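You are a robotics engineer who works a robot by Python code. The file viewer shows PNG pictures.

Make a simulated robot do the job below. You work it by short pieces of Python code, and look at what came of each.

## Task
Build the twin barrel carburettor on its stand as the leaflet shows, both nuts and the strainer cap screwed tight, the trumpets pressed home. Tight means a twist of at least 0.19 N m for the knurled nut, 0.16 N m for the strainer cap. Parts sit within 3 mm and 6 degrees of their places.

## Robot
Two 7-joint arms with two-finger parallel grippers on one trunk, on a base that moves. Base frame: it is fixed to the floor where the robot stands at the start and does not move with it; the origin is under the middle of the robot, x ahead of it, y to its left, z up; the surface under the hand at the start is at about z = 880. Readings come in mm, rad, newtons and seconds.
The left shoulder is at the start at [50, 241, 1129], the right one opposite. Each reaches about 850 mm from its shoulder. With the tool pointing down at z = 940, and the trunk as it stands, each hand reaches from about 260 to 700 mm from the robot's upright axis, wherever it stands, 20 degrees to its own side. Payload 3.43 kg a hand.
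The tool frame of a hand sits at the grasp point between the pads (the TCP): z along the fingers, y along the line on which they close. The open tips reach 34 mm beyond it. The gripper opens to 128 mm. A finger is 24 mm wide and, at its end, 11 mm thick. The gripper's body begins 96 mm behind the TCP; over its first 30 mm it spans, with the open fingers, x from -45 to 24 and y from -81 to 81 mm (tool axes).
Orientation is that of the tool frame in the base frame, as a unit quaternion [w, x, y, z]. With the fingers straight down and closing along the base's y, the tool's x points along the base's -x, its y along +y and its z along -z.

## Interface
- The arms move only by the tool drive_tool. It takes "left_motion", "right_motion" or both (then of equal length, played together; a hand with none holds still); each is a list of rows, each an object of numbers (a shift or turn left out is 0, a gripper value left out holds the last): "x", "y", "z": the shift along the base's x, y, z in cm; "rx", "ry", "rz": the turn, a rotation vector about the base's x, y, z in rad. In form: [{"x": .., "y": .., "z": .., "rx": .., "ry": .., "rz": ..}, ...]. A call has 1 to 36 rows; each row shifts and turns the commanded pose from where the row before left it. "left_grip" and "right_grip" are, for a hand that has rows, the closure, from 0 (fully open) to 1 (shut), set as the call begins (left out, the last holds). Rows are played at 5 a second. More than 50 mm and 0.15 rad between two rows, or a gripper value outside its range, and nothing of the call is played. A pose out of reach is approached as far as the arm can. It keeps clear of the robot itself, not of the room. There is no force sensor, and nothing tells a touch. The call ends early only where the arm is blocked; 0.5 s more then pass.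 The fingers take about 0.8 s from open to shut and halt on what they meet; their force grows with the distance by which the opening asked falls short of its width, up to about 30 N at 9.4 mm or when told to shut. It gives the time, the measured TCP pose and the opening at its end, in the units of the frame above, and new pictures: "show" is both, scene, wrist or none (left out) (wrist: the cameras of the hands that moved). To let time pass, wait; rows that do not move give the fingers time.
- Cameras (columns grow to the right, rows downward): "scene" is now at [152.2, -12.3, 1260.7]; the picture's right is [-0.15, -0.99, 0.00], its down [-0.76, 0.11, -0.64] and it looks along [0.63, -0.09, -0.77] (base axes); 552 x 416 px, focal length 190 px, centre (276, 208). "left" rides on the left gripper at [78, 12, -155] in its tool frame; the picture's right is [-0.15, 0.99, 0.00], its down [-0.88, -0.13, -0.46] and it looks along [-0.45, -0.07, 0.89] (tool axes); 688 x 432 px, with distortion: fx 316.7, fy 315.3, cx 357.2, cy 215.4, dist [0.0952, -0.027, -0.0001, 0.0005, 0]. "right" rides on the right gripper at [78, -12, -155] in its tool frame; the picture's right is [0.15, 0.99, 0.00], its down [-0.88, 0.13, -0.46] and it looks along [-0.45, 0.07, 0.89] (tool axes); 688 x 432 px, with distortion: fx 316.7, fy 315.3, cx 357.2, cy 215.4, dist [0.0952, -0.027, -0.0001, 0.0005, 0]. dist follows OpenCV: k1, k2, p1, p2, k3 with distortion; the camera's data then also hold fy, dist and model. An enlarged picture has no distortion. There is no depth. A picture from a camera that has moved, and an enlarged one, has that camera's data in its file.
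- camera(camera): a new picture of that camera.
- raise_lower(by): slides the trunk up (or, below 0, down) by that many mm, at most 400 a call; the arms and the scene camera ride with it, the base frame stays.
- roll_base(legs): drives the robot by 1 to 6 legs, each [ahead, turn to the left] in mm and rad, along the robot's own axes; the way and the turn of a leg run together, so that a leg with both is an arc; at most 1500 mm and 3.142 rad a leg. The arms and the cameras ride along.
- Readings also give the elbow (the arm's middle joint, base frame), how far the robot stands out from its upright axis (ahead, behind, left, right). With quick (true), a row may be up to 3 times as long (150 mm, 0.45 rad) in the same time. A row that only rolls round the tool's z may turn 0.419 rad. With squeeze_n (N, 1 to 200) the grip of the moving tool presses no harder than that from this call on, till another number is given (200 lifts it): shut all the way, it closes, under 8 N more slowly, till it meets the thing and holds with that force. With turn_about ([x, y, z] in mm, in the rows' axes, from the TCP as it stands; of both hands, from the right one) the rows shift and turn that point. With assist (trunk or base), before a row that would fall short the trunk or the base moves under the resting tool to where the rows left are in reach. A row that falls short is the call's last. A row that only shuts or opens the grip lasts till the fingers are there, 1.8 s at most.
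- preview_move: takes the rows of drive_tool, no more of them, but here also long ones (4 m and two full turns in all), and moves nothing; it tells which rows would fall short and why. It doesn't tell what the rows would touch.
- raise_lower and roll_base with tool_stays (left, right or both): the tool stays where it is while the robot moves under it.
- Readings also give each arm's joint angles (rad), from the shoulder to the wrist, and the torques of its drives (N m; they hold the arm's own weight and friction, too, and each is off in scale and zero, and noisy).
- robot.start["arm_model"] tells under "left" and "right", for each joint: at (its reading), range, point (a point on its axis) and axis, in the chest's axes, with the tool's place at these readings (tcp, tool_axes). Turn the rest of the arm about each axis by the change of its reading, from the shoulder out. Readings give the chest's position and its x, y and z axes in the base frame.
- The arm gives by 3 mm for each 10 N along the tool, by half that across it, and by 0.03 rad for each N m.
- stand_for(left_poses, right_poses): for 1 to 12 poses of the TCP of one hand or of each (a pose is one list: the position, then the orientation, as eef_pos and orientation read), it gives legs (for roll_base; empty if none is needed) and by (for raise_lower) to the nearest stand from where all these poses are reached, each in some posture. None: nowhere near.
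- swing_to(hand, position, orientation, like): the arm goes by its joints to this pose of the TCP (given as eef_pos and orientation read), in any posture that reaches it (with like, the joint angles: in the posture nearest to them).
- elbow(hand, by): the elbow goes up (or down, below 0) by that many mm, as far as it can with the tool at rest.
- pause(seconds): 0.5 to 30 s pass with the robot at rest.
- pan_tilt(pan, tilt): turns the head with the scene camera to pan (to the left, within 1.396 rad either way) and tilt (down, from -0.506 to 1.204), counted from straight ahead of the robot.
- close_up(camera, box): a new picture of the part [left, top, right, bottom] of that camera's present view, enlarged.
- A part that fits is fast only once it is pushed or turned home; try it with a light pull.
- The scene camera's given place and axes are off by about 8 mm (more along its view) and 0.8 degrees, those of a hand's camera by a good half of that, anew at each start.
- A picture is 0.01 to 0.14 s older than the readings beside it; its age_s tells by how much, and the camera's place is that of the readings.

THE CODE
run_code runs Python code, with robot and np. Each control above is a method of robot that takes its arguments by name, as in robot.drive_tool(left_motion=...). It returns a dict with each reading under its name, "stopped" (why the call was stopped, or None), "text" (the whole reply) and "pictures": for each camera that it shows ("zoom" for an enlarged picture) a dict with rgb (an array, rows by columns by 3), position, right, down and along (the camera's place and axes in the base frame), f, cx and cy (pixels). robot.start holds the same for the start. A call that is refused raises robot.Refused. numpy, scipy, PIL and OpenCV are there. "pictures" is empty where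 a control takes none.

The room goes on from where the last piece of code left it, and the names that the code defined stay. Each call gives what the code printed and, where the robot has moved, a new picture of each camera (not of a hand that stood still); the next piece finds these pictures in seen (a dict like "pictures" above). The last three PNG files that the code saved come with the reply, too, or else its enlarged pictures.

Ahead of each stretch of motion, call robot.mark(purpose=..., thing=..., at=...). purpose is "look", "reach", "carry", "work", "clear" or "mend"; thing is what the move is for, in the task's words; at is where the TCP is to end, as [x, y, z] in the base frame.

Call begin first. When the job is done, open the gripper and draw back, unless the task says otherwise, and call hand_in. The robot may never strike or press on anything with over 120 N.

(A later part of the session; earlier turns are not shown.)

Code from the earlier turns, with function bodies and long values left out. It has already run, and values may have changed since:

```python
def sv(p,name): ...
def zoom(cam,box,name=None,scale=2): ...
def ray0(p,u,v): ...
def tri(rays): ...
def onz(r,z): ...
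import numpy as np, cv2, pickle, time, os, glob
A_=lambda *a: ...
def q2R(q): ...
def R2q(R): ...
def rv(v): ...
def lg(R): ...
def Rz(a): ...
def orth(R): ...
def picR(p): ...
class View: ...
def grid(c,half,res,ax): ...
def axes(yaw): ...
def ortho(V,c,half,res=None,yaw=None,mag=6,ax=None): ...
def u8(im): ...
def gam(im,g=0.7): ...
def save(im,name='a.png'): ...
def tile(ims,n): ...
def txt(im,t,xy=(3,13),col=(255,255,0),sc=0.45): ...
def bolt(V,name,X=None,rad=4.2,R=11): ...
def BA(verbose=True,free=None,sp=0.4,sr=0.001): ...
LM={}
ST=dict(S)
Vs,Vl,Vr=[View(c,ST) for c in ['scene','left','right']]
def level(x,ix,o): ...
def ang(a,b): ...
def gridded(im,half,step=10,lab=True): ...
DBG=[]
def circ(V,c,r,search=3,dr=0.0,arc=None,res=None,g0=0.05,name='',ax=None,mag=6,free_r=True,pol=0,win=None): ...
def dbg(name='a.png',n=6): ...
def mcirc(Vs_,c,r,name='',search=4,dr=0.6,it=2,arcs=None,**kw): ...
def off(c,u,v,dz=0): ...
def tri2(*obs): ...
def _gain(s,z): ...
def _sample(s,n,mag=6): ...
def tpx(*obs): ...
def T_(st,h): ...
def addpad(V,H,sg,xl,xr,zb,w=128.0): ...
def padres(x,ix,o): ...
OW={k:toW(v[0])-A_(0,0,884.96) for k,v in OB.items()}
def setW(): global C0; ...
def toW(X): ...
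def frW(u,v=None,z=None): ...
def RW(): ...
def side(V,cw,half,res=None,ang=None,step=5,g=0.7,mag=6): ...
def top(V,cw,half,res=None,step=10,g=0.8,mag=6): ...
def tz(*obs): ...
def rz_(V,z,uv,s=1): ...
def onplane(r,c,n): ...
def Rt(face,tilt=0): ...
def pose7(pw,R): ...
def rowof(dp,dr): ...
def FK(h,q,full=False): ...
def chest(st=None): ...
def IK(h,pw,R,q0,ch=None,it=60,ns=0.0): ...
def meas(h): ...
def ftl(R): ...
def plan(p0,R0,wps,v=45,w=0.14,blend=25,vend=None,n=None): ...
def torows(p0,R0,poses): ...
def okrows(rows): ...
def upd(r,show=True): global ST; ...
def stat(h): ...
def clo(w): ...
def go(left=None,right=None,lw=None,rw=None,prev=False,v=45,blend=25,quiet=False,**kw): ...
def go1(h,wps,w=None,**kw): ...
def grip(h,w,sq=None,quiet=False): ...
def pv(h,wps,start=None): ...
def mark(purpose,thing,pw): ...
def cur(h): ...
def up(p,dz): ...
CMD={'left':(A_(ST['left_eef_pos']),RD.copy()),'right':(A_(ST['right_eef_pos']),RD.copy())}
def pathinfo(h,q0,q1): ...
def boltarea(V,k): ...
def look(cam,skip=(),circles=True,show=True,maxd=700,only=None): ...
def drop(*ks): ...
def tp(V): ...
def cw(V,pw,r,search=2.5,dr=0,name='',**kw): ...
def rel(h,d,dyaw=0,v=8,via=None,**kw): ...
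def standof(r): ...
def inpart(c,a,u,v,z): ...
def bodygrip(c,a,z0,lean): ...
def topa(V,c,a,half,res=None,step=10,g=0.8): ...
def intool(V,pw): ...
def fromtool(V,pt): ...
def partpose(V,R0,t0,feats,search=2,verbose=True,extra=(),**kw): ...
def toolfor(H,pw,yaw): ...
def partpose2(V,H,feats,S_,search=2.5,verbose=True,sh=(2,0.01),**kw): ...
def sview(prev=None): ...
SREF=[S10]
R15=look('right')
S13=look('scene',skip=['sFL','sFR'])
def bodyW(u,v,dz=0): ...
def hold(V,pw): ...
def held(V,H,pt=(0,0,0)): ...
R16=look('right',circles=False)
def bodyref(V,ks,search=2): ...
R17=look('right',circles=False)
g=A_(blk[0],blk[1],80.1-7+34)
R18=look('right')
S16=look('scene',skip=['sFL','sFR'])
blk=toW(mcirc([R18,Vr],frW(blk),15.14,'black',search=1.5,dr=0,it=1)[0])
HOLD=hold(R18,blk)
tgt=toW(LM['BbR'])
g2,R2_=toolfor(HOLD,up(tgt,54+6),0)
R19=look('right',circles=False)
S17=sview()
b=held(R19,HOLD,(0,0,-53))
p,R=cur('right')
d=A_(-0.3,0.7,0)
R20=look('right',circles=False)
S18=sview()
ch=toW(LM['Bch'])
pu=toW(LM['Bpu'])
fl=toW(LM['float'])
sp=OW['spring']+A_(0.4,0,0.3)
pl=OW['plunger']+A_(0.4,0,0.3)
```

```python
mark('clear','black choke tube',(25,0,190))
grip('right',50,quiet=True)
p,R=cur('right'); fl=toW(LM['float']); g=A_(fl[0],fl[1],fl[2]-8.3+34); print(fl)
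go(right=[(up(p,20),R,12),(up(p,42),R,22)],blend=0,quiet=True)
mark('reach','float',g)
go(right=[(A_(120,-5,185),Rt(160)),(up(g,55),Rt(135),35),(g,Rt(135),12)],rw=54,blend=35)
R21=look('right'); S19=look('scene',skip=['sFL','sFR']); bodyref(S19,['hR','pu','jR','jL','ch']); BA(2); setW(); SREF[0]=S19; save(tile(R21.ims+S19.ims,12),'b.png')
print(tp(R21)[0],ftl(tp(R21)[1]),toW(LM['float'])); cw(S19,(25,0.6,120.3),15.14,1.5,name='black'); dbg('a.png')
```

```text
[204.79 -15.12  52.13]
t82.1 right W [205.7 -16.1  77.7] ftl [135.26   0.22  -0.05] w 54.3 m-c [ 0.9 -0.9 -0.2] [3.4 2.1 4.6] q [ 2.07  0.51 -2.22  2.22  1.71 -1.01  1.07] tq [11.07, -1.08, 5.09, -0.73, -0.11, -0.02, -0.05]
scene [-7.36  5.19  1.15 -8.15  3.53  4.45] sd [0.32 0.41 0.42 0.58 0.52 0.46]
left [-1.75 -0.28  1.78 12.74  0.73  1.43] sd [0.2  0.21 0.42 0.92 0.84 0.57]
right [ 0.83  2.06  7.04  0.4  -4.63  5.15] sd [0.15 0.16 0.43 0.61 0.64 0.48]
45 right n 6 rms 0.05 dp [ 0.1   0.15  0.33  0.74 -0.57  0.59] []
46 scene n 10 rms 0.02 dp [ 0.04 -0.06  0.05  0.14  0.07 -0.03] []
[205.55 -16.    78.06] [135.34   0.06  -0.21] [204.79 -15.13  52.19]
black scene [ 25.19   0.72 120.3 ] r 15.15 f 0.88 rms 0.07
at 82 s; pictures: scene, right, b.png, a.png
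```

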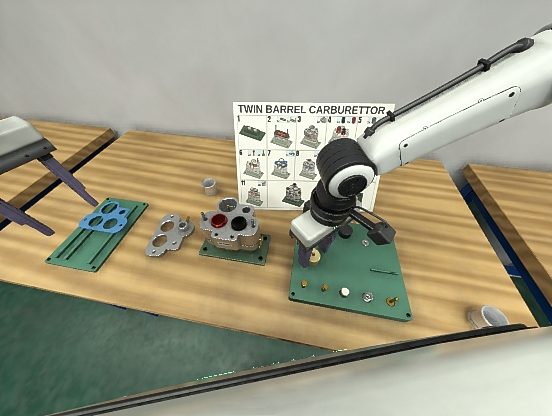

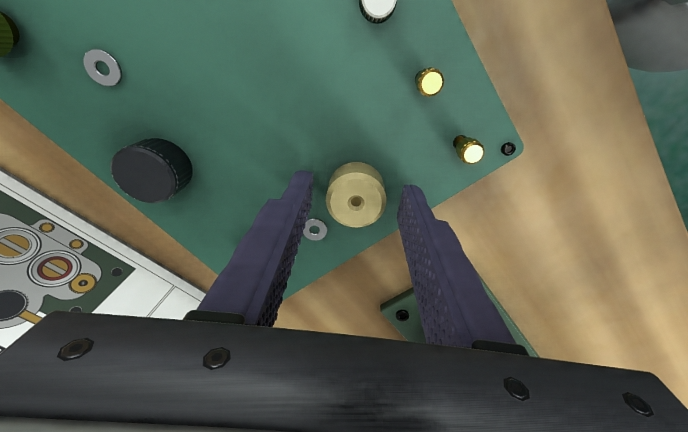

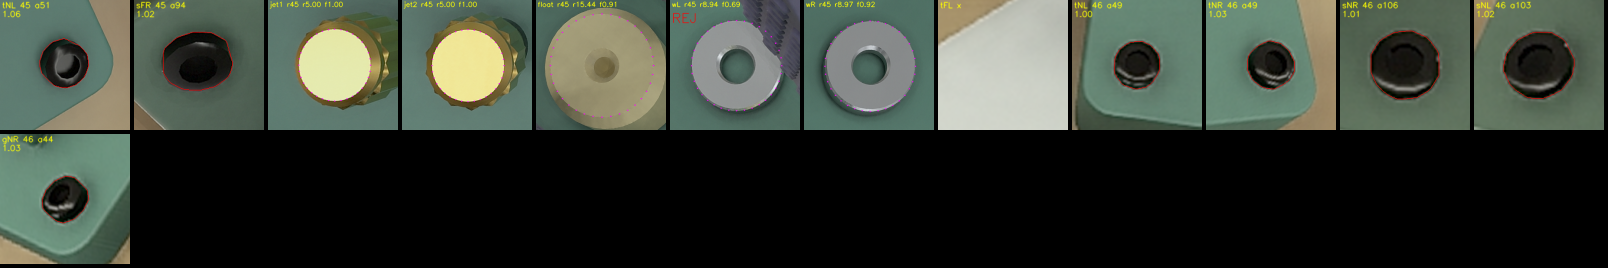

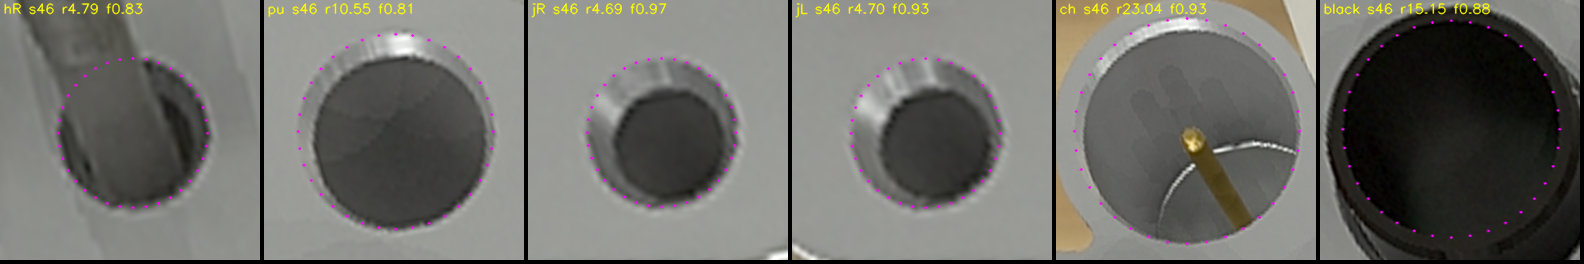

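```python
drop('float')
def retool(H,face):
    """re-express a hold of a round part so that it stays upright with the hand facing another way"""
    R=H[0].T; f=ftl(RW()@R)[0]; return toolfor(H,(0,0,0),face-f)
HOLD=hold(R21,toW(LM['float'])); HOLD[1][1]=0
grip('right',0,sq=12)
p,R=cur('right'); tgt=toW(LM['Bch']); print(tgt)
g2,R2_=toolfor(HOLD,up(tgt,26+6),-45); print(g2,ftl(R2_))
mark('carry','float',up(g2,-22))
go(right=[(up(p,60),R,25),(A_(130,35,190),Rt(105)),(A_(20,52,188),R2_,35),(up(g2,14),R2_,20),(g2,R2_,8)],blend=25)
R22=look('right',circles=False); S20=sview()
bodyref(S20,['hR','jL','jR']); bodyref(R22,['hR','hL','pu','jL','jR']); BA(2); setW()
print(tp(R22)[0],ftl(tp(R22)[1]),cur('right')[0]); print('pred top',held(R22,HOLD),'pred bottom',held(R22,HOLD,(0,0,-26)),'target',toW(LM['Bch']))
cw(R22,held(R22,HOLD),15.47,name='top'); cw(R22,held(R22,HOLD),5.1,name='top',dr=0.2)
b=held(R22,HOLD,(0,0,-25.5)); cw(R22,b,18.7,arc=(-150,-30),name='bot',free_r=False); cw(S20,b,18.7,arc=(-130,-20),name='bot',free_r=False)
dbg('a.png')
```

```text
t83.7 right W [206.2 -15.2  78. ] ftl [135.29   0.09  -0.14] w 36.1 m-c [ 1.4 -0.1  0.1] [ 2.8 -0.6  5. ] q [ 2.07  0.51 -2.22  2.22  1.71 -1.02  1.06] tq [10.8, -0.49, 5.34, -1.46, -0.04, -0.05, -0.08]
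[-19.36  51.37 112.22]
[-19.45  50.21 170.09] [90.34  0.06 -0.21]
t86.9 right W [-19.1  49.1 170.7] ftl [90.63  0.09 -0.57] w 36.1 m-c [ 0.4 -1.1  0.6] [ 0.6 -6.3  5.1] q [ 2.04 -0.12 -2.05  1.22  2.21 -1.3   1.44] tq [14.16, 2.92, 4.99, -3.52, -0.08, -0.02, -0.03]
scene [-7.37  5.26  1.14 -8.1   3.51  4.46] sd [0.31 0.4  0.42 0.57 0.5  0.46]
left [-1.75 -0.29  1.79 12.75  0.78  1.44] sd [0.2  0.2  0.42 0.91 0.83 0.57]
right [ 0.85  2.01  7.06  0.2  -4.47  5.26] sd [0.15 0.14 0.42 0.55 0.55 0.46]
47 right n 9 rms 0.05 dp [ 0.66 -0.36  0.19  0.18 -0.77 -0.53] []
48 scene n 3 rms 0.02 dp [-0.04 -0.03  0.05  0.02  0.   -0.07] []
[-18.92  49.87 170.93] [90.84  0.05 -0.46] [-19.43  50.26 170.1 ]
pred top [-18.72  51.03 145.06] pred bottom [-18.61  51.02 119.06] target [-19.39  51.41 112.16]
top right [-18.64  50.13 145.06] r 15.40 f 0.88 rms 0.04
top right [-18.65  50.13 145.06] r 5.16 f 0.94 rms 0.02
bot right [-18.67  51.28 119.56] r 18.70 f 1.00 rms 0.04
bot scene [-19.36  51.82 119.56] r 18.70 f 0.96 rms 0.05
at 87 s; pictures: scene, right, a.png
```

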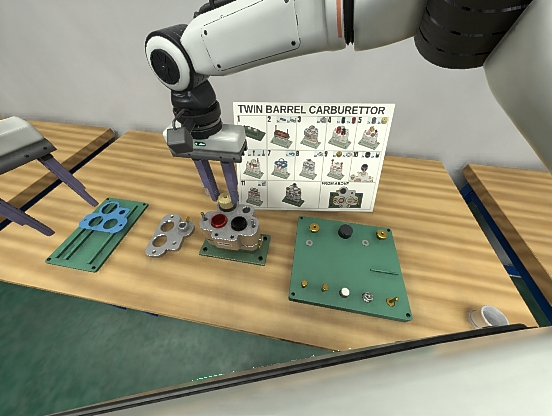

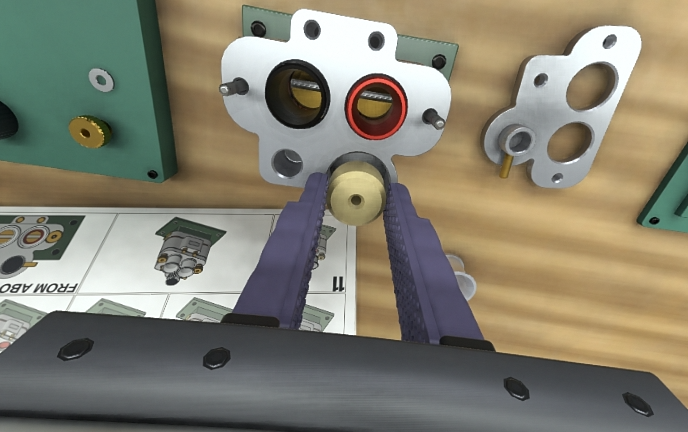

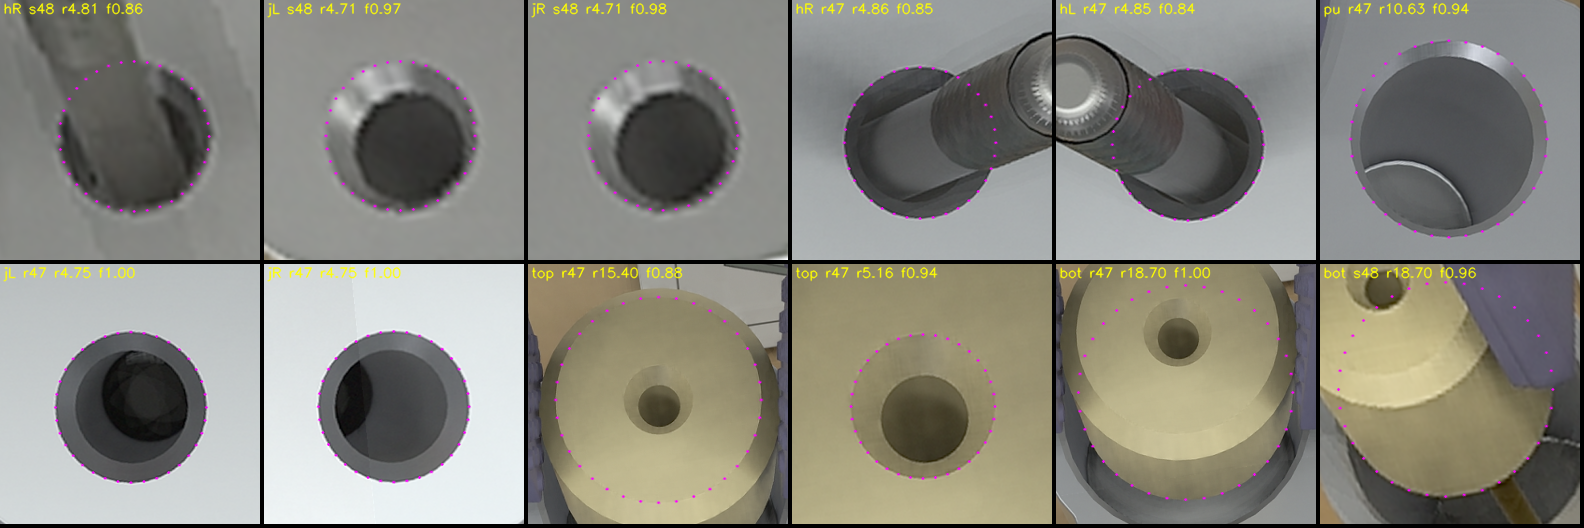

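```python
p,R=cur('right'); d=A_(-0.6,0.85,0)
go(right=[(up(p+d,-3),R,4),(up(p+d,-23.2),R,5)],blend=0)
R23=look('right',circles=False); bodyref(R23,['hR','hL','pu','jL','jR']); BA(False); setW(); DBG.clear()
print(tp(R23)[0],held(R23,HOLD)); cw(R23,held(R23,HOLD),5.16,name='top'); dbg('a.png')
```

```text
t88.4 right W [-18.9  51.3 146.6] ftl [90.63  0.09 -0.57] w 36.1 m-c [ 1.1  0.2 -0.3] [ 0.6 -6.3  5.1] q [ 2.   -0.13 -2.07  1.22  2.18 -1.26  1.45] tq [14.25, 2.91, 5.24, -3.49, -0.14, 0.01, 0.01]
[-19.28  50.52 147.46] [-19.08  51.69 121.59]
top right [-19.01  50.81 121.59] r 5.15 f 0.99 rms 0.02
at 88 s; pictures: scene, right, a.png
```

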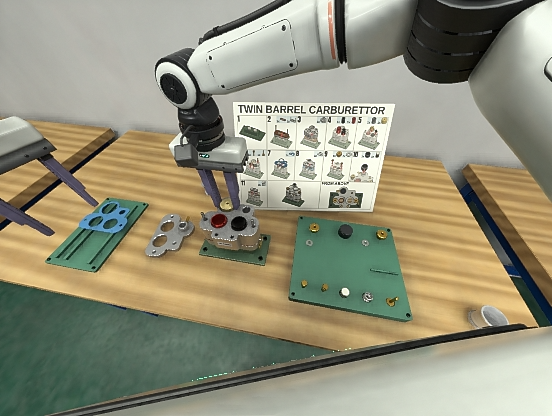

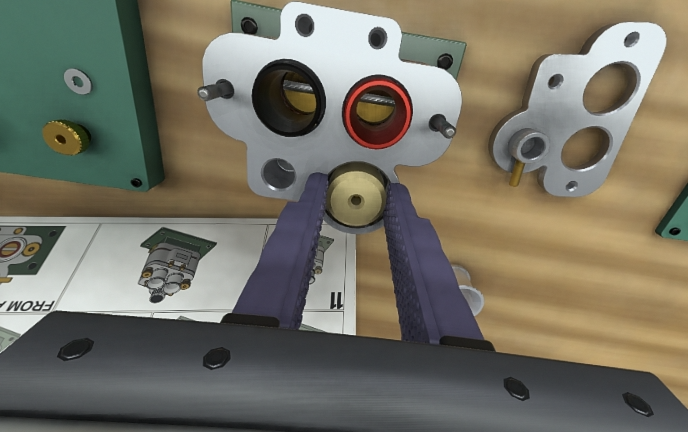

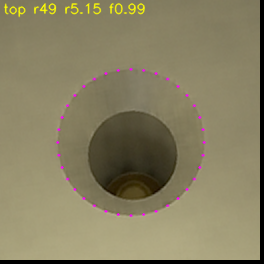

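```python
mark('clear','float',(500,90,170))
grip('right',46,quiet=True)
R24=View('right',ST); R24.dp=R23.dp+np.r_[R23.tb-R24.tb,lg(R23.Rb@R24.Rb.T)]
cw(R24,(-19.4,51.4,106.5),15.47,name='float top',dr=0.3); save(top(R24,(-19.4,51.4,106.5),28,0.1,5),'c.png')
p,R=cur('right')
go(right=[(up(p,45),R,22),(A_(250,80,190),Rt(135)),(A_(500,90,170),Rt(180))],blend=35)
sp=A_(330.3,-85,39.5); g=up(sp,34-6.5)
wps=[(A_(60,-90,195),Rt(175)),(up(g,70),Rt(180)),(g,Rt(180),14)]
go(left=wps,prev=True,blend=40)
```

```text
float top right [-18.91  50.93 106.5 ] r 15.44 f 1.00 rms 0.03
t92.9 right W [498.7  88.8 169.5] ftl [180.25   0.19  -0.13] w 46.2 m-c [-1.3 -1.2 -0.5] [2.3 3.3 4.4] q [ 2.26  1.59 -2.06  2.05  1.65 -1.75 -0.78] tq [5.77, -7.21, 6.74, -0.74, -0.21, -0.03, -0.02]
preview 21 left hand would fall short: row 14, 15, 16, 17, 18 (row 14: the arm would meet the robot's body; short by 9.0 mm and 0.0 rad; no clear posture reaches the last pose from here; it does with the tool turned by [-0.489, 0.175, 0.0] rad about the base axes; with assist the robot looks for a place from which the rows are in reach)
at 93 s; pictures: scene, right, c.png
```

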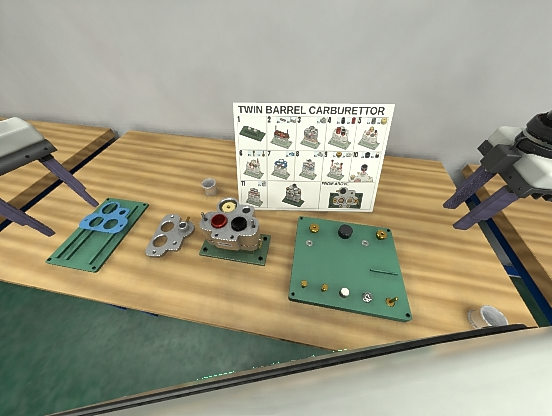

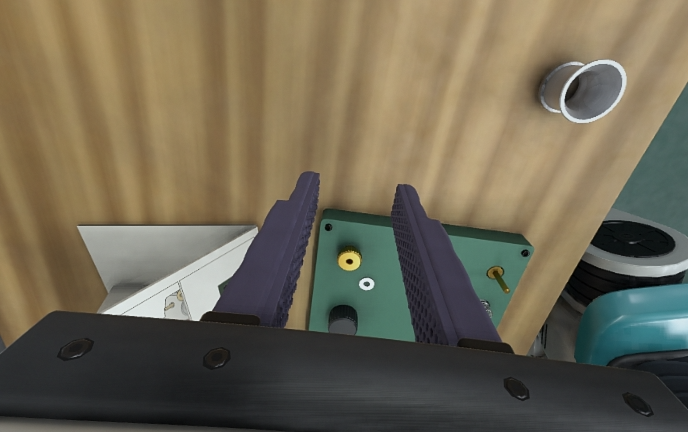

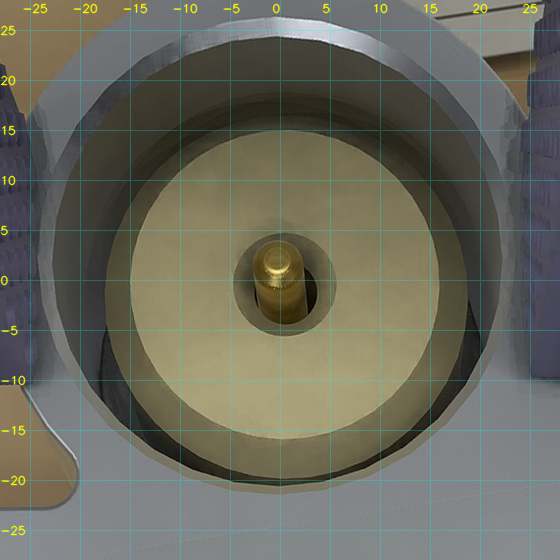

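```python
def tipat(pw,R): return A_(pw)-RW().T@R[:,2]*34
for name,tipw in (('spring',A_(330.3,-85,33)),('plunger',A_(380.3,-85,40)),('jet2',A_(235,-85,42))):
    for face,tilt in ((180,0),(90,0),(90,-5),(90,-10),(90,-14),(135,-8)):
        R=Rt(face,tilt); g=tipat(tipw,R)
        p0,R0=CMD['right']; wps=[(up(g,70),R),(g,R),(up(g,60),R),(A_(200,-20,200),R),(A_(30,45,180),R)]
        t=robot.preview_move(right_motion=torows(p0,R0,[(frW(x[0]),x[1]) for x in wps]))['text']
        q=ST['right_joint angles']
        for p,R_ in wps[:2]: q,e1,e2=IK('right',p,R_,q,ns=0.1)
        print(name,face,tilt,q,t[:150])
```

```text
spring 180 0 [ 1.4   1.18 -1.67  2.51  1.32 -1.51  0.25] right hand would fall short: row 1, 2, 3, 4 (row 1: joint 4 at its end (1 is at the shoulder); short by 87.0 mm and 0.0 rad; another posture of the ar
spring 90 0 [ 1.4   1.18 -1.66  2.51  1.32 -1.52  1.82] right hand would fall short: row 1, 2, 3, 4 (row 1: joint 4 at its end (1 is at the shoulder); short by 88.0 mm and 0.559 rad; another posture of the 
spring 90 -5 [ 1.4   1.18 -1.65  2.51  1.43 -1.49  1.74] right hand would fall short: row 1, 2, 3 (row 1: joint 4 at its end (1 is at the shoulder); short by 57.0 mm and 0.349 rad; another posture of the arm
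spring 90 -10 [ 1.4   1.18 -1.64  2.51  1.53 -1.48  1.65] right hand would fall short: row 1, 2, 3 (row 1: joint 4 at its end (1 is at the shoulder); short by 8.0 mm and 0.052 rad; another posture of the arm 
spring 90 -14 [ 1.4   1.18 -1.63  2.44  1.61 -1.48  1.58] every row is in reach
spring 135 -8 [ 1.5   1.04 -1.74  2.51  1.48 -1.54  1.04] right hand would fall short: row 1, 2, 3 (row 1: joint 4 at its end (1 is at the shoulder); short by 42.0 mm and 0.14 rad; another posture of the arm 
plunger 180 0 [ 1.26  1.5  -1.51  2.51  1.34 -1.49 -0.  ] right hand would fall short: row 1, 2, 3, 4 (row 1: joint 4 at its end (1 is at the shoulder); short by 76.0 mm and 0.0 rad; another posture of the ar
plunger 90 0 [ 1.27  1.5  -1.51  2.51  1.34 -1.49  1.57] right hand would fall short: row 1, 2, 3, 4 (row 1: joint 4 at its end (1 is at the shoulder); short by 76.0 mm and 0.559 rad; another posture of the 
plunger 90 -5 [ 1.31  1.46 -1.53  2.51  1.45 -1.5   1.51] right hand would fall short: row 1, 2, 3, 4 (row 1: joint 4 at its end (1 is at the shoulder); short by 53.0 mm and 0.367 rad; another posture of the 
plunger 90 -10 [ 1.33  1.43 -1.54  2.51  1.55 -1.5   1.45] right hand would fall short: row 1, 2, 3 (row 1: joint 4 at its end (1 is at the shoulder); short by 25.0 mm and 0.175 rad; another posture of the arm
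plunger 90 -14 [ 1.34  1.41 -1.55  2.49  1.62 -1.51  1.4 ] every row is in reach
plunger 135 -8 [ 1.42  1.31 -1.64  2.51  1.47 -1.59  0.85] right hand would fall short: row 1, 2, 3 (row 1: joint 4 at its end (1 is at the shoulder); short by 54.0 mm and 0.209 rad; another posture of the arm
jet2 180 0 [ 1.61  0.69 -1.78  2.47  1.44 -1.43  0.54] every row is in reach
jet2 90 0 [ 1.6   0.69 -1.77  2.47  1.44 -1.44  2.11] every row is in reach
jet2 90 -5 [ 1.57  0.74 -1.74  2.41  1.53 -1.42  1.99] every row is in reach
jet2 90 -10 [ 1.54  0.77 -1.71  2.34  1.61 -1.41  1.89] every row is in reach
jet2 90 -14 [ 1.52  0.79 -1.69  2.29  1.67 -1.41  1.81] every row is in reach
jet2 135 -8 [ 1.62  0.63 -1.79  2.33  1.61 -1.45  1.23] every row is in reach
at 93 s; pictures: scene
```

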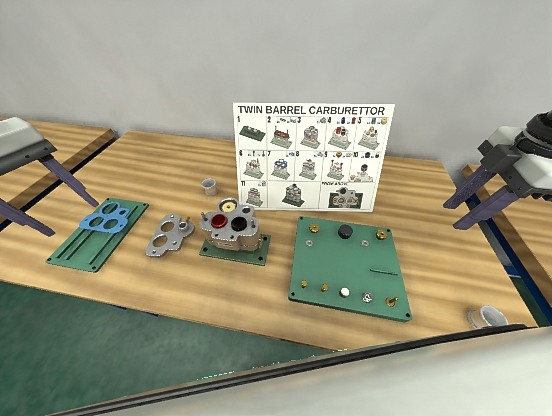

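```python
R=Rt(90,-15); g=tipat(A_(330.3,-88,33.6),R)
wps=[(A_(370,-20,150),Rt(110,-14)),(up(g,50),R),(g,R,12)]
go(right=wps,prev=True,blend=30)
mark('reach','spring',g)
go(right=wps,rw=32,blend=30)
R25=look('right'); S21=look('scene',skip=['sFL','sFR']); bodyref(S21,['hR','pu','jR','jL','ch']); BA(2); setW(); SREF[0]=S21; save(tile(R25.ims+S21.ims,12),'b.png'); DBG.clear()
print(tp(R25)[0],ftl(tp(R25)[1]),g)
save(tile([top(R25,(330.3,-85,39.5),13,0.05,5),top(R25,(330.3,-85,26),13,0.05,5),top(S21,(330.3,-85,39.5),13,0.05,5)],3),'c.png')
```

```text
preview 17 every row is in reach
t96.8 right W [331.2 -79.7  66.3] ftl [ 90.02 -15.23  -0.19] w 32.3 m-c [ 0.9 -0.5 -0.1] [-4.  -3.3  0.3] q [ 1.88  1.12 -2.16  2.44  1.7  -1.26  1.55] tq [7.4, -1.65, 4.61, 0.61, 0.15, 0.0, -0.06]
scene [-7.36  5.25  1.19 -8.11  3.52  4.55] sd [0.3  0.39 0.41 0.55 0.49 0.44]
left [-1.76 -0.28  1.76 12.79  0.7   1.47] sd [0.2  0.2  0.41 0.9  0.82 0.56]
right [ 0.9   2.02  7.03  0.02 -4.55  5.22] sd [0.14 0.13 0.42 0.51 0.49 0.44]
51 right n 4 rms 0.03 dp [ 0.09 -0.37  0.08  0.09 -0.01  0.35] []
52 scene n 11 rms 0.03 dp [-0.04 -0.07 -0.04  0.16  0.04 -0.09] []
[331.56 -79.43  66.41] [ 90.12 -15.13  -0.06] [330.3  -79.2   66.44]
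at 97 s; pictures: scene, right, b.png, c.png
```

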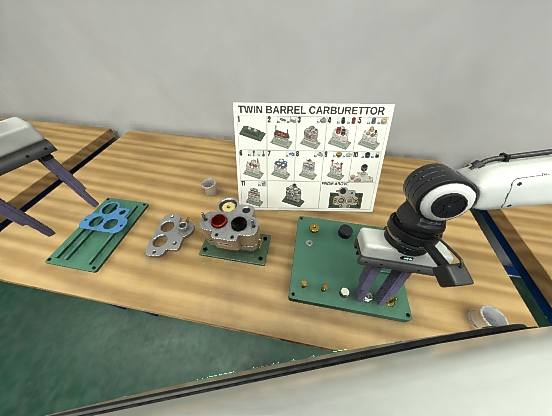

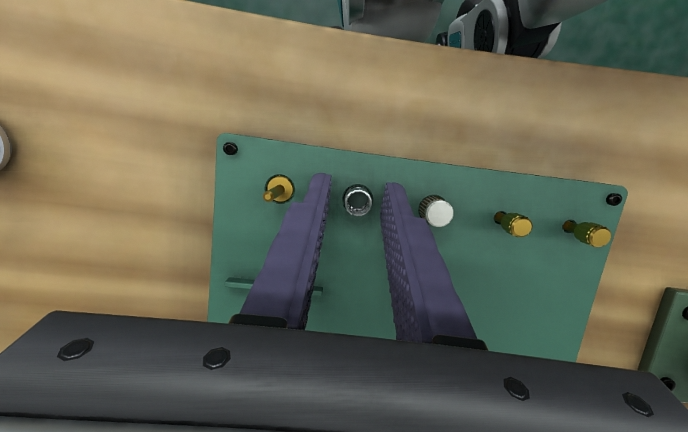

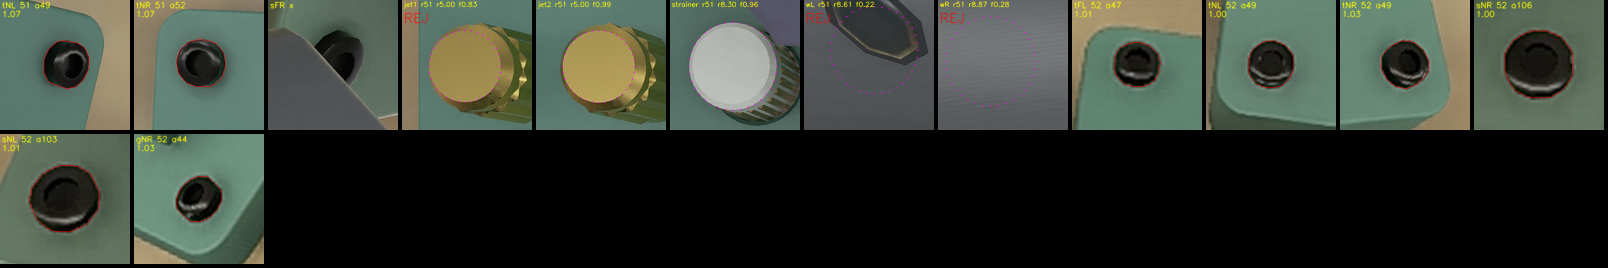

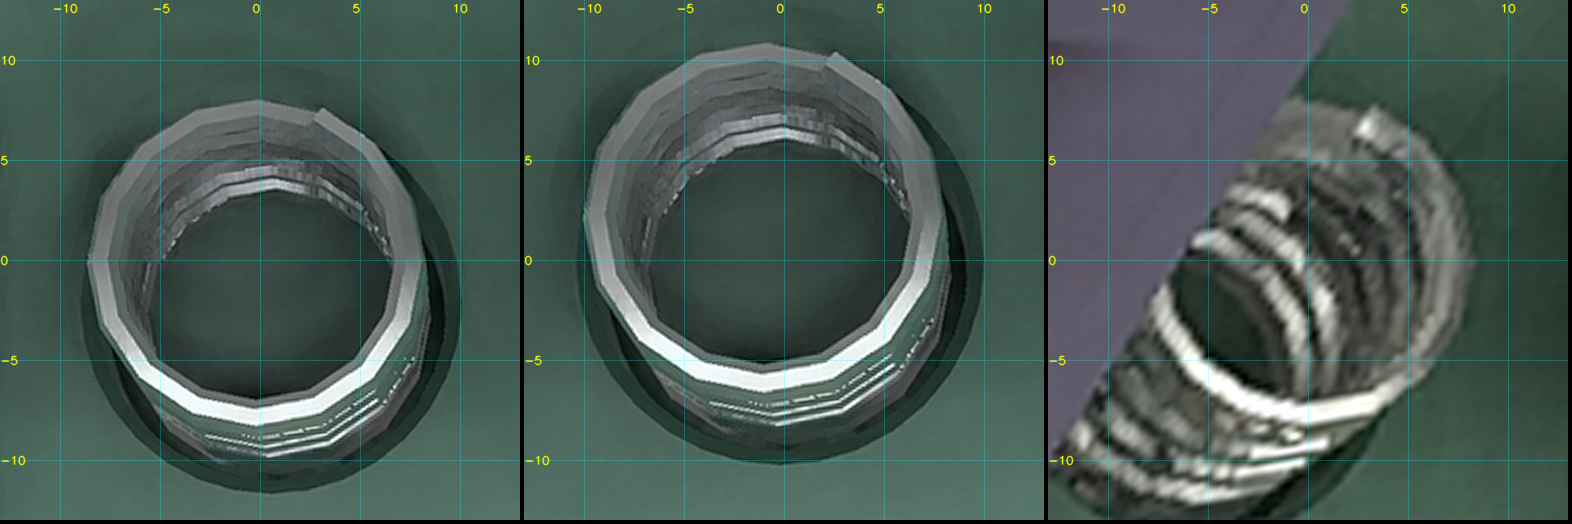

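```python
HOLD=hold(R25,(330.1,-85.2,39.5)); HOLD[1][1]=0
rel('right',(-1.2,0,0),w=22,quiet=True)
grip('right',0,sq=10)
p,R=cur('right'); tgt=toW(LM['Bpu']); print(tgt)
g2,R2_=toolfor(HOLD,up(tgt,38),0); print(g2,ftl(R2_))
mark('carry','spring',up(g2,-28))
wps=[(up(p,22),R,10),(up(p,60),R,30),(A_(160,35,195),R2_),(A_(65,52,198),R2_,35),(up(g2,14),R2_,20),(g2,R2_,8)]
go(right=wps,blend=25)
R26=look('right',circles=False); S22=sview()
bodyref(S22,['hR','jL','jR']); bodyref(R26,['hR','hL','jL','jR']); BA(2); setW(); DBG.clear()
print(tp(R26)[0],ftl(tp(R26)[1]),cur('right')[0]); t_=held(R26,HOLD); print('pred top',t_,'target',toW(LM['Bpu']))
save(tile([top(R26,t_,13,0.05,5),top(R26,up(t_,-27),13,0.05,5),side(S22,up(t_,-20),(15,30),0.08)],3),'c.png')
```

```text
t98.5 right W [329.6 -79.1  66.7] ftl [ 90.02 -15.23  -0.19] w 16.5 m-c [0.5 0.  0.3] [-4.  -3.3  0.3] q [ 1.88  1.11 -2.16  2.44  1.7  -1.26  1.56] tq [8.04, -2.17, 4.74, 0.61, 0.22, -0.03, -0.07]
[ 29.68  44.75 112.2 ]
[ 29.64  50.52 177.11] [ 90.12 -15.13  -0.06]
t102.2 right W [ 31.   48.6 178.9] ftl [ 90.04 -15.21  -0.3 ] w 16.3 m-c [ 1.3 -1.9  1.8] [-1.3 -4.3 -1.5] q [ 1.86  0.09 -1.84  1.22  2.19 -1.51  1.37] tq [15.01, 0.32, 6.6, -2.32, 0.21, 0.0, -0.03]
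scene [-7.39  5.14  0.95 -8.13  3.5   4.57] sd [0.3  0.39 0.4  0.55 0.49 0.44]
left [-1.75 -0.28  1.57 12.73  0.73  1.5 ] sd [0.2  0.2  0.41 0.9  0.82 0.56]
right [ 0.89  2.03  6.87 -0.13 -4.58  5.13] sd [0.14 0.13 0.41 0.5  0.48 0.43]
53 right n 5 rms 0.05 dp [ 1.68 -0.88 -1.31 -0.45 -0.84  0.87] []
54 scene n 3 rms 0.03 dp [-0.06  0.03  0.02  0.07  0.06 -0.01] []
[ 31.29  50.56 177.36] [ 90.18 -15.29  -0.05] [ 29.67  50.6  176.85]
pred top [ 31.34  44.71 150.47] target [ 29.68  44.75 112.2 ]
at 102 s; pictures: scene, right, c.png
```

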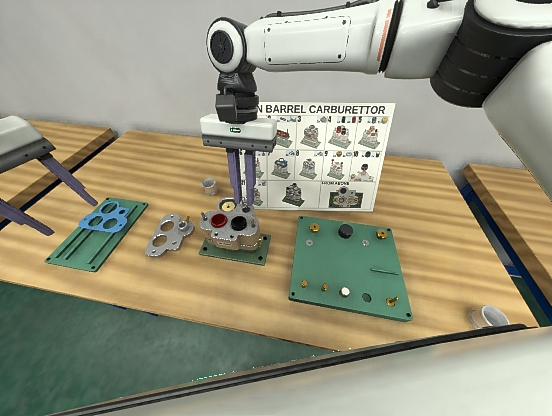

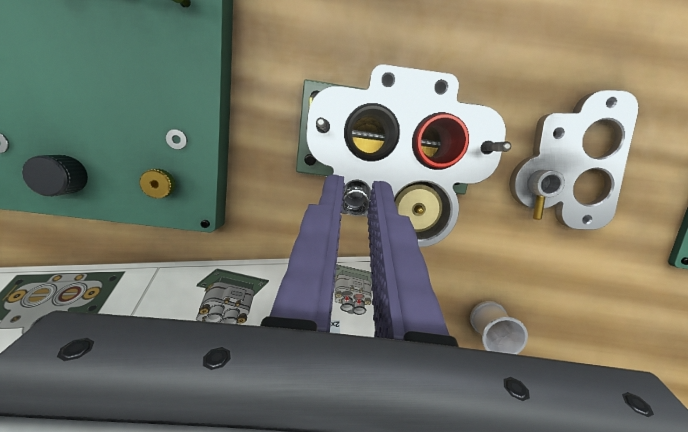

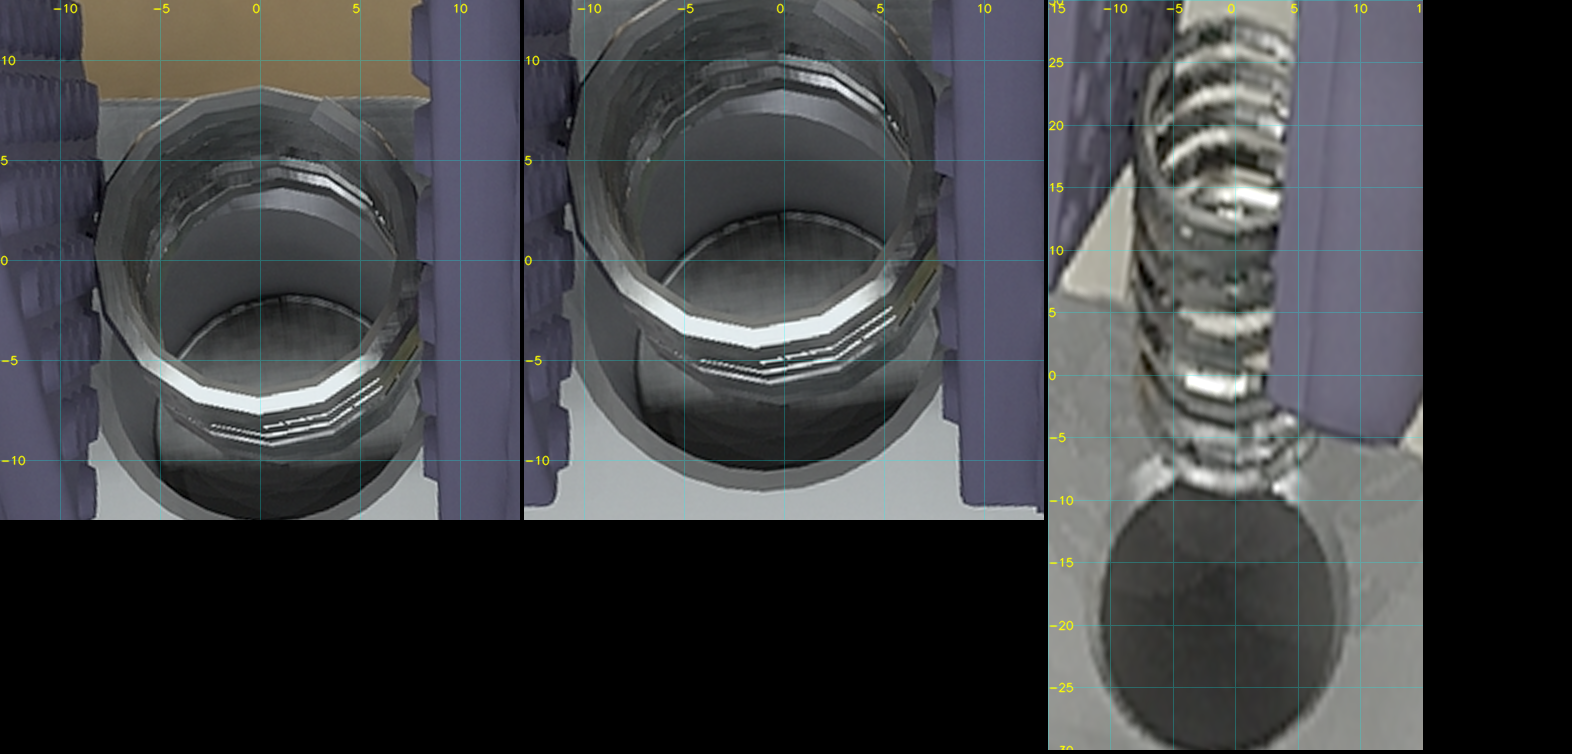

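```python
p,R=cur('right'); d=A_(-1.4,-0.3,0)
go(right=[(up(p+d,-8),R,6),(up(p+d,-28),R,5)],blend=0)
R27=look('right',circles=False); bodyref(R27,['hR','hL','jL','jR']); BA(1); setW(); DBG.clear()
t_=held(R27,HOLD); print(tp(R27)[0],t_)
save(tile([top(R27,t_,13,0.05,5),top(R27,toW(LM['Bpu']),13,0.05,5)],3),'c.png')
```

```text
t104.1 right W [ 28.1  49.7 149.4] ftl [ 90.04 -15.21  -0.3 ] w 16.3 m-c [-0.1 -0.6  0.5] [-1.3 -4.3 -1.5] q [ 1.84  0.08 -1.88  1.22  2.18 -1.46  1.36] tq [15.28, 0.97, 6.35, -2.47, 0.19, -0.11, -0.05]
scene [-7.43  5.15  0.96 -8.1   3.52  4.57] sd [0.3  0.39 0.4  0.55 0.48 0.44]
left [-1.75 -0.27  1.58 12.68  0.72  1.48] sd [0.2  0.2  0.41 0.9  0.82 0.56]
right [ 0.88  2.04  6.87 -0.09 -4.65  5.22] sd [0.13 0.13 0.41 0.49 0.47 0.43]
43 right n 4 rms 0.08 dp [ 1.    0.48  0.45 -0.54 -0.48 -0.09] []
44 scene n 2 rms 0.02 dp [-0.04  0.02  0.04  0.03  0.01  0.02] []
45 right n 6 rms 0.05 dp [ 0.01  0.25  0.3   0.65 -0.5   0.63] []
46 scene n 10 rms 0.02 dp [ 0.05 -0.06  0.05  0.13  0.09 -0.02] []
47 right n 9 rms 0.04 dp [ 0.59 -0.33  0.2   0.47 -0.73 -0.59] []
48 scene n 3 rms 0.03 dp [-0.03 -0.04  0.06  0.02 -0.01 -0.08] []
49 right n 9 rms 0.06 dp [-0.71  0.65  0.9  -0.66 -0.4   0.42] []
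51 right n 4 rms 0.03 dp [-0.03 -0.26  0.16  0.13 -0.01  0.36] []
52 scene n 11 rms 0.03 dp [-0.04 -0.07 -0.04  0.14  0.04 -0.08] []
53 right n 5 rms 0.06 dp [ 1.68 -0.83 -1.32 -0.48 -0.9   1.06] []
54 scene n 3 rms 0.03 dp [-0.05  0.03  0.02  0.07  0.06 -0.01] []
55 right n 5 rms 0.05 dp [-0.23 -0.56  0.12 -0.01  0.58 -1.42] []
[ 28.76  49.67 149.51] [ 28.83  43.86 122.61]
at 104 s; pictures: scene, right, c.png
```

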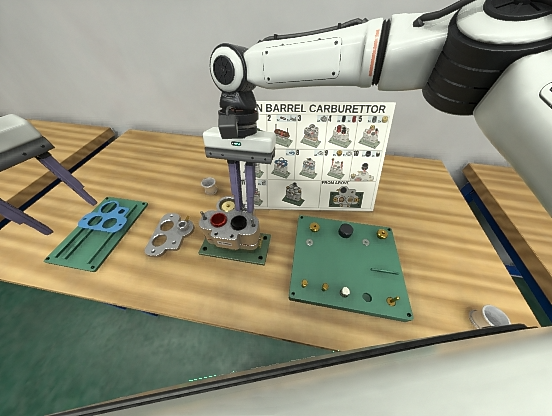

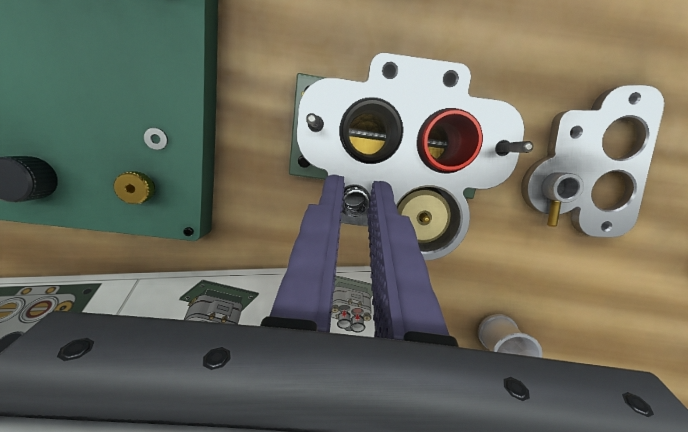

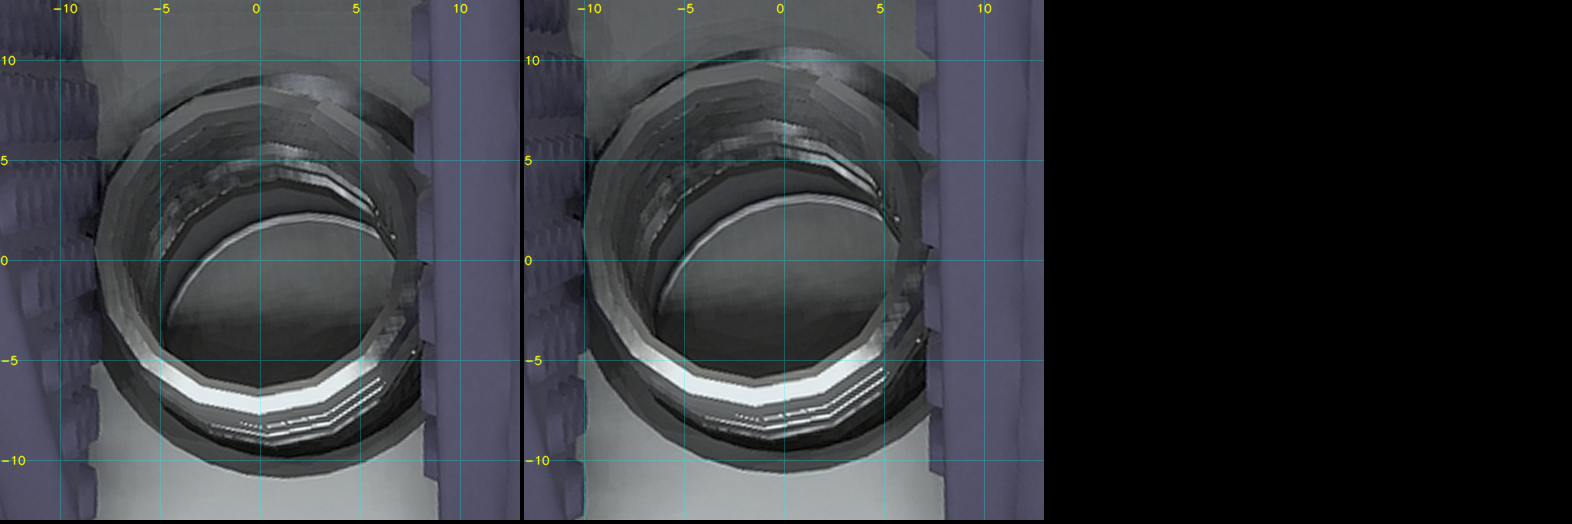

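```python
mark('clear','spring',(29,50,195))
grip('right',28,quiet=True)
def same(prev):
    V=View(prev.cam,ST); V.dp=prev.dp+np.r_[prev.tb-V.tb,lg(prev.Rb@V.Rb.T)]; return V
R28=same(R27); S23=sview(); pu=toW(LM['Bpu'])
save(tile([top(R28,up(pu,-12),13,0.05,5),top(R28,pu,13,0.05,5),side(S23,up(pu,-8),(13,20),0.07)],3),'c.png')
pl=toW(mcirc([Vl,Vr,R25],frW(OW['plunger']+A_(.4,0,.3)),1.54,'pl',search=1,dr=0,it=1)[0]); dbg('a.png')
save(tile([side(Vl,up(pl,-18),(12,30),0.07),side(Vs,up(pl,-18),(12,30),0.07),side(Vl,up(toW(LM['jet1']),-13),(12,30),0.07),side(R25,up(toW(LM['jet1']),-13),(12,30),0.07)],4),'b.png')
```

```text
pl [ 273.48 -266.75  937.87] W [380.13 -85.04  58.15] r 1.55 [1.53, 1.53, 1.59] miss [0.03 0.05 0.07] f [0.95, 1.0, 0.88]
at 105 s; pictures: scene, right, c.png, a.png, b.png
```

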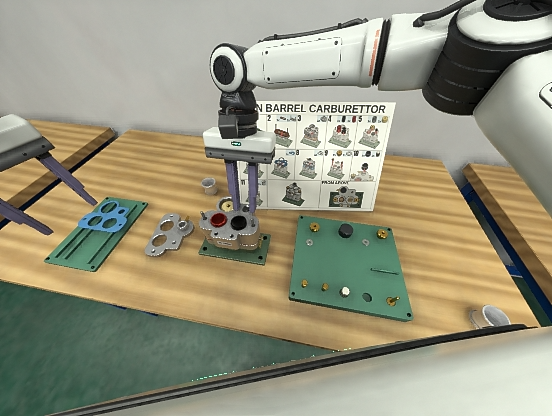

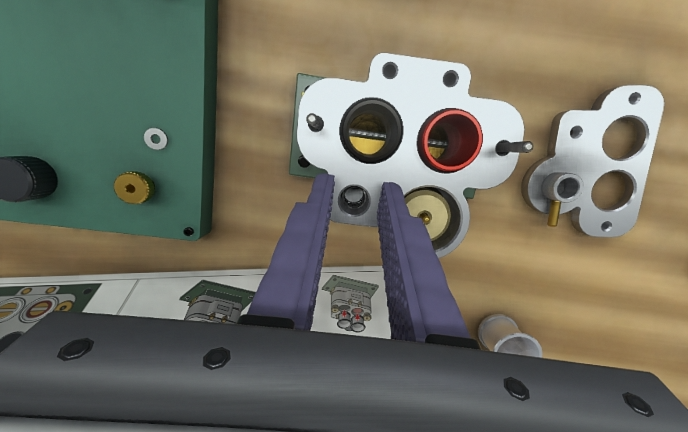

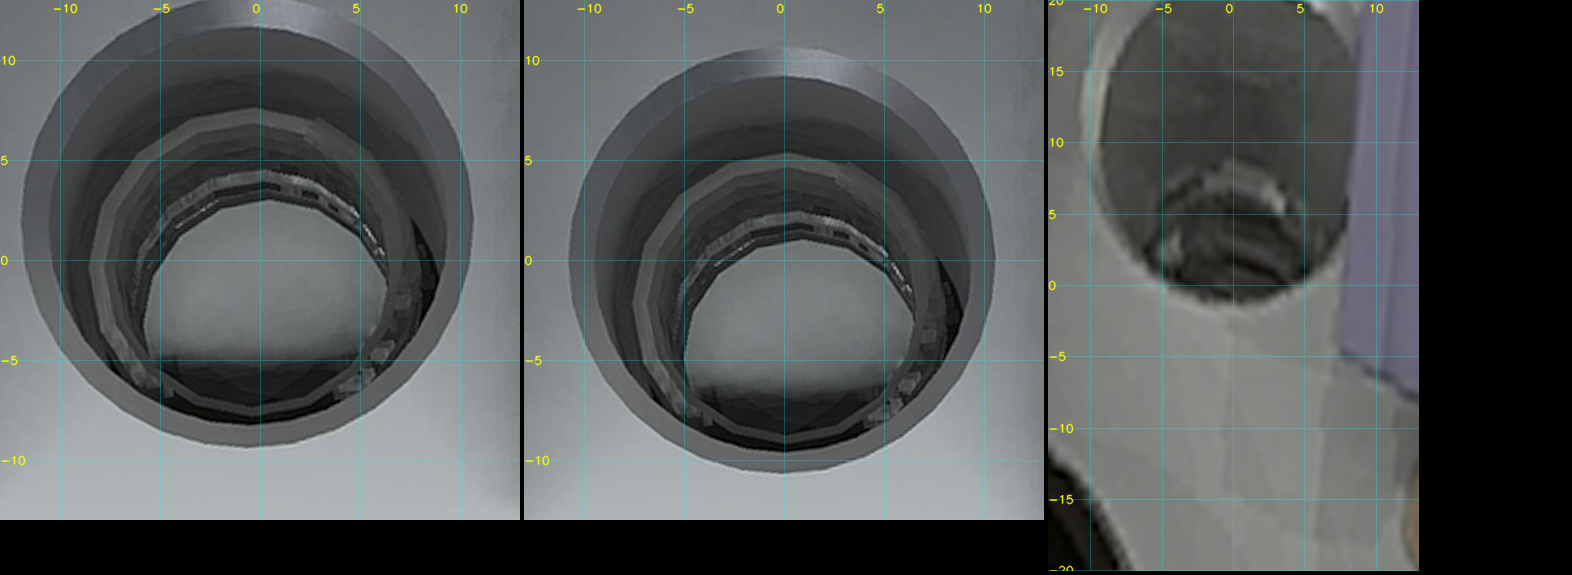

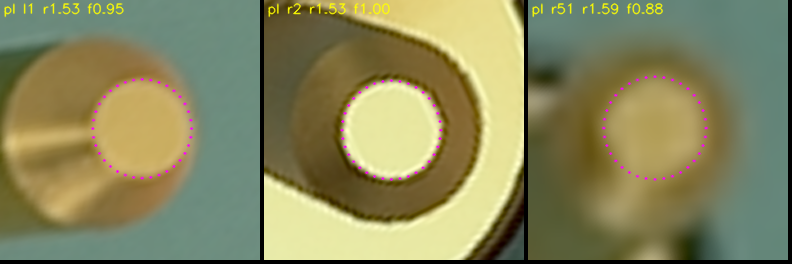

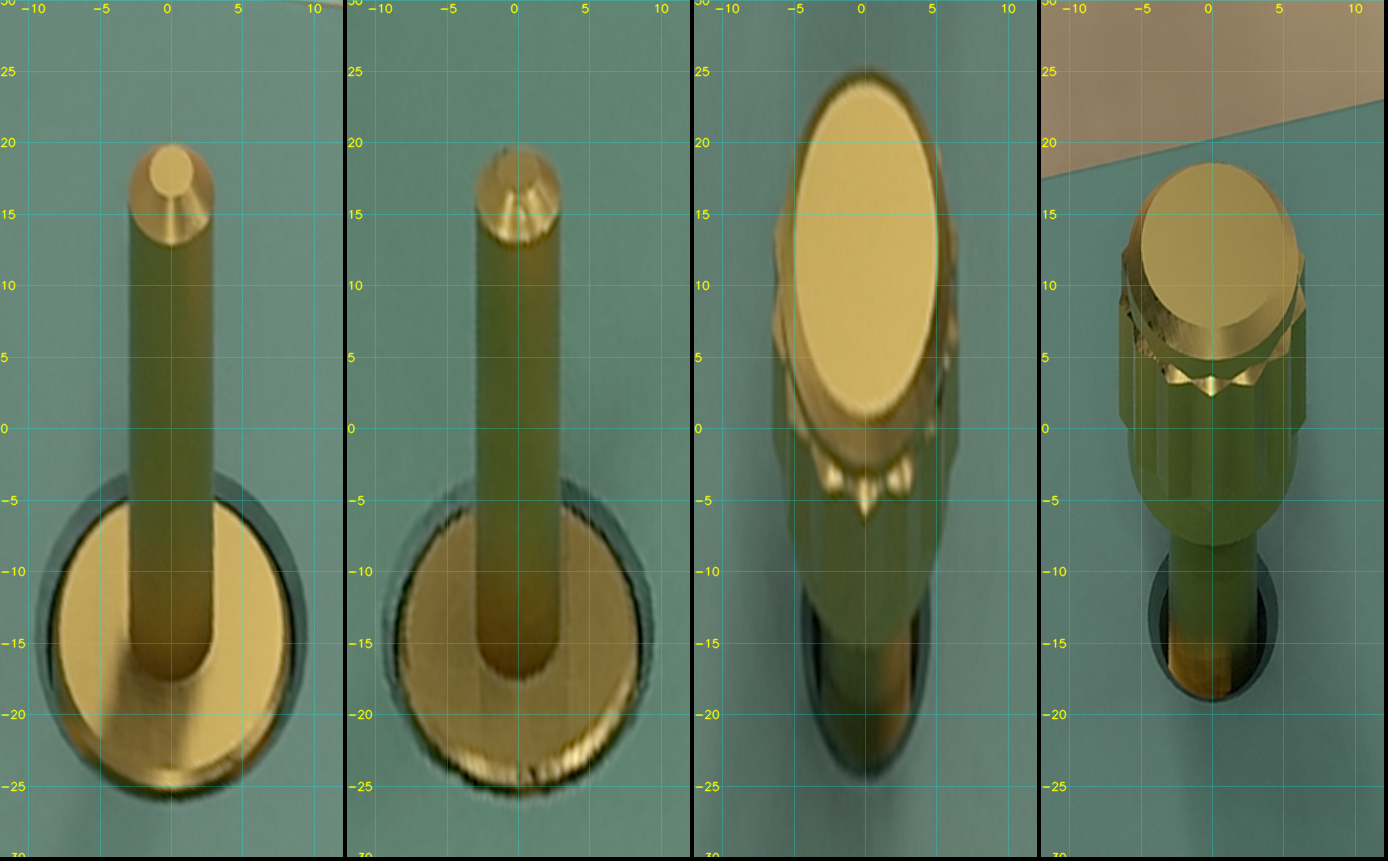

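```python
p,R=cur('right')
go(right=[(up(p,46),R,22)],quiet=True)
R=Rt(90,-15); g=tipat(A_(pl[0]-0.6,pl[1]-2,43),R)
wps=[(A_(200,30,190),R),(up(g,60)+A_(0,10,0),R),(up(g,35),R,25),(g,R,12)]
go(right=wps,prev=True,blend=30)
mark('reach','plunger',g)
go(right=wps,rw=22,blend=30)
R29=look('right'); BA(False); setW(); save(tile(R29.ims,12),'b.png')
print(tp(R29)[0],ftl(tp(R29)[1]),g); pl=cw(R29,pl,1.54,name='pl'); dbg('a.png'); print(intool(R29,pl))
```

```text
preview 14 every row is in reach
t109.0 right W [381.  -80.2  75.7] ftl [ 90.04 -15.21  -0.3 ] w 22.4 m-c [ 1.4 -1.9 -0.2] [-3.6 -5.3  0.6] q [ 1.9   1.38 -2.13  2.49  1.68 -1.42  1.39] tq [6.38, -2.54, 4.8, 0.53, 0.12, -0.04, -0.07]
[380.84 -79.78  75.82] [ 90.18 -15.13  -0.11] [379.53 -78.24  75.84]
pl right [380.14 -85.06  58.15] r 1.50 f 1.00 rms 0.01
[ 0.48  0.75 18.43]
at 109 s; pictures: scene, right, b.png, a.png
```

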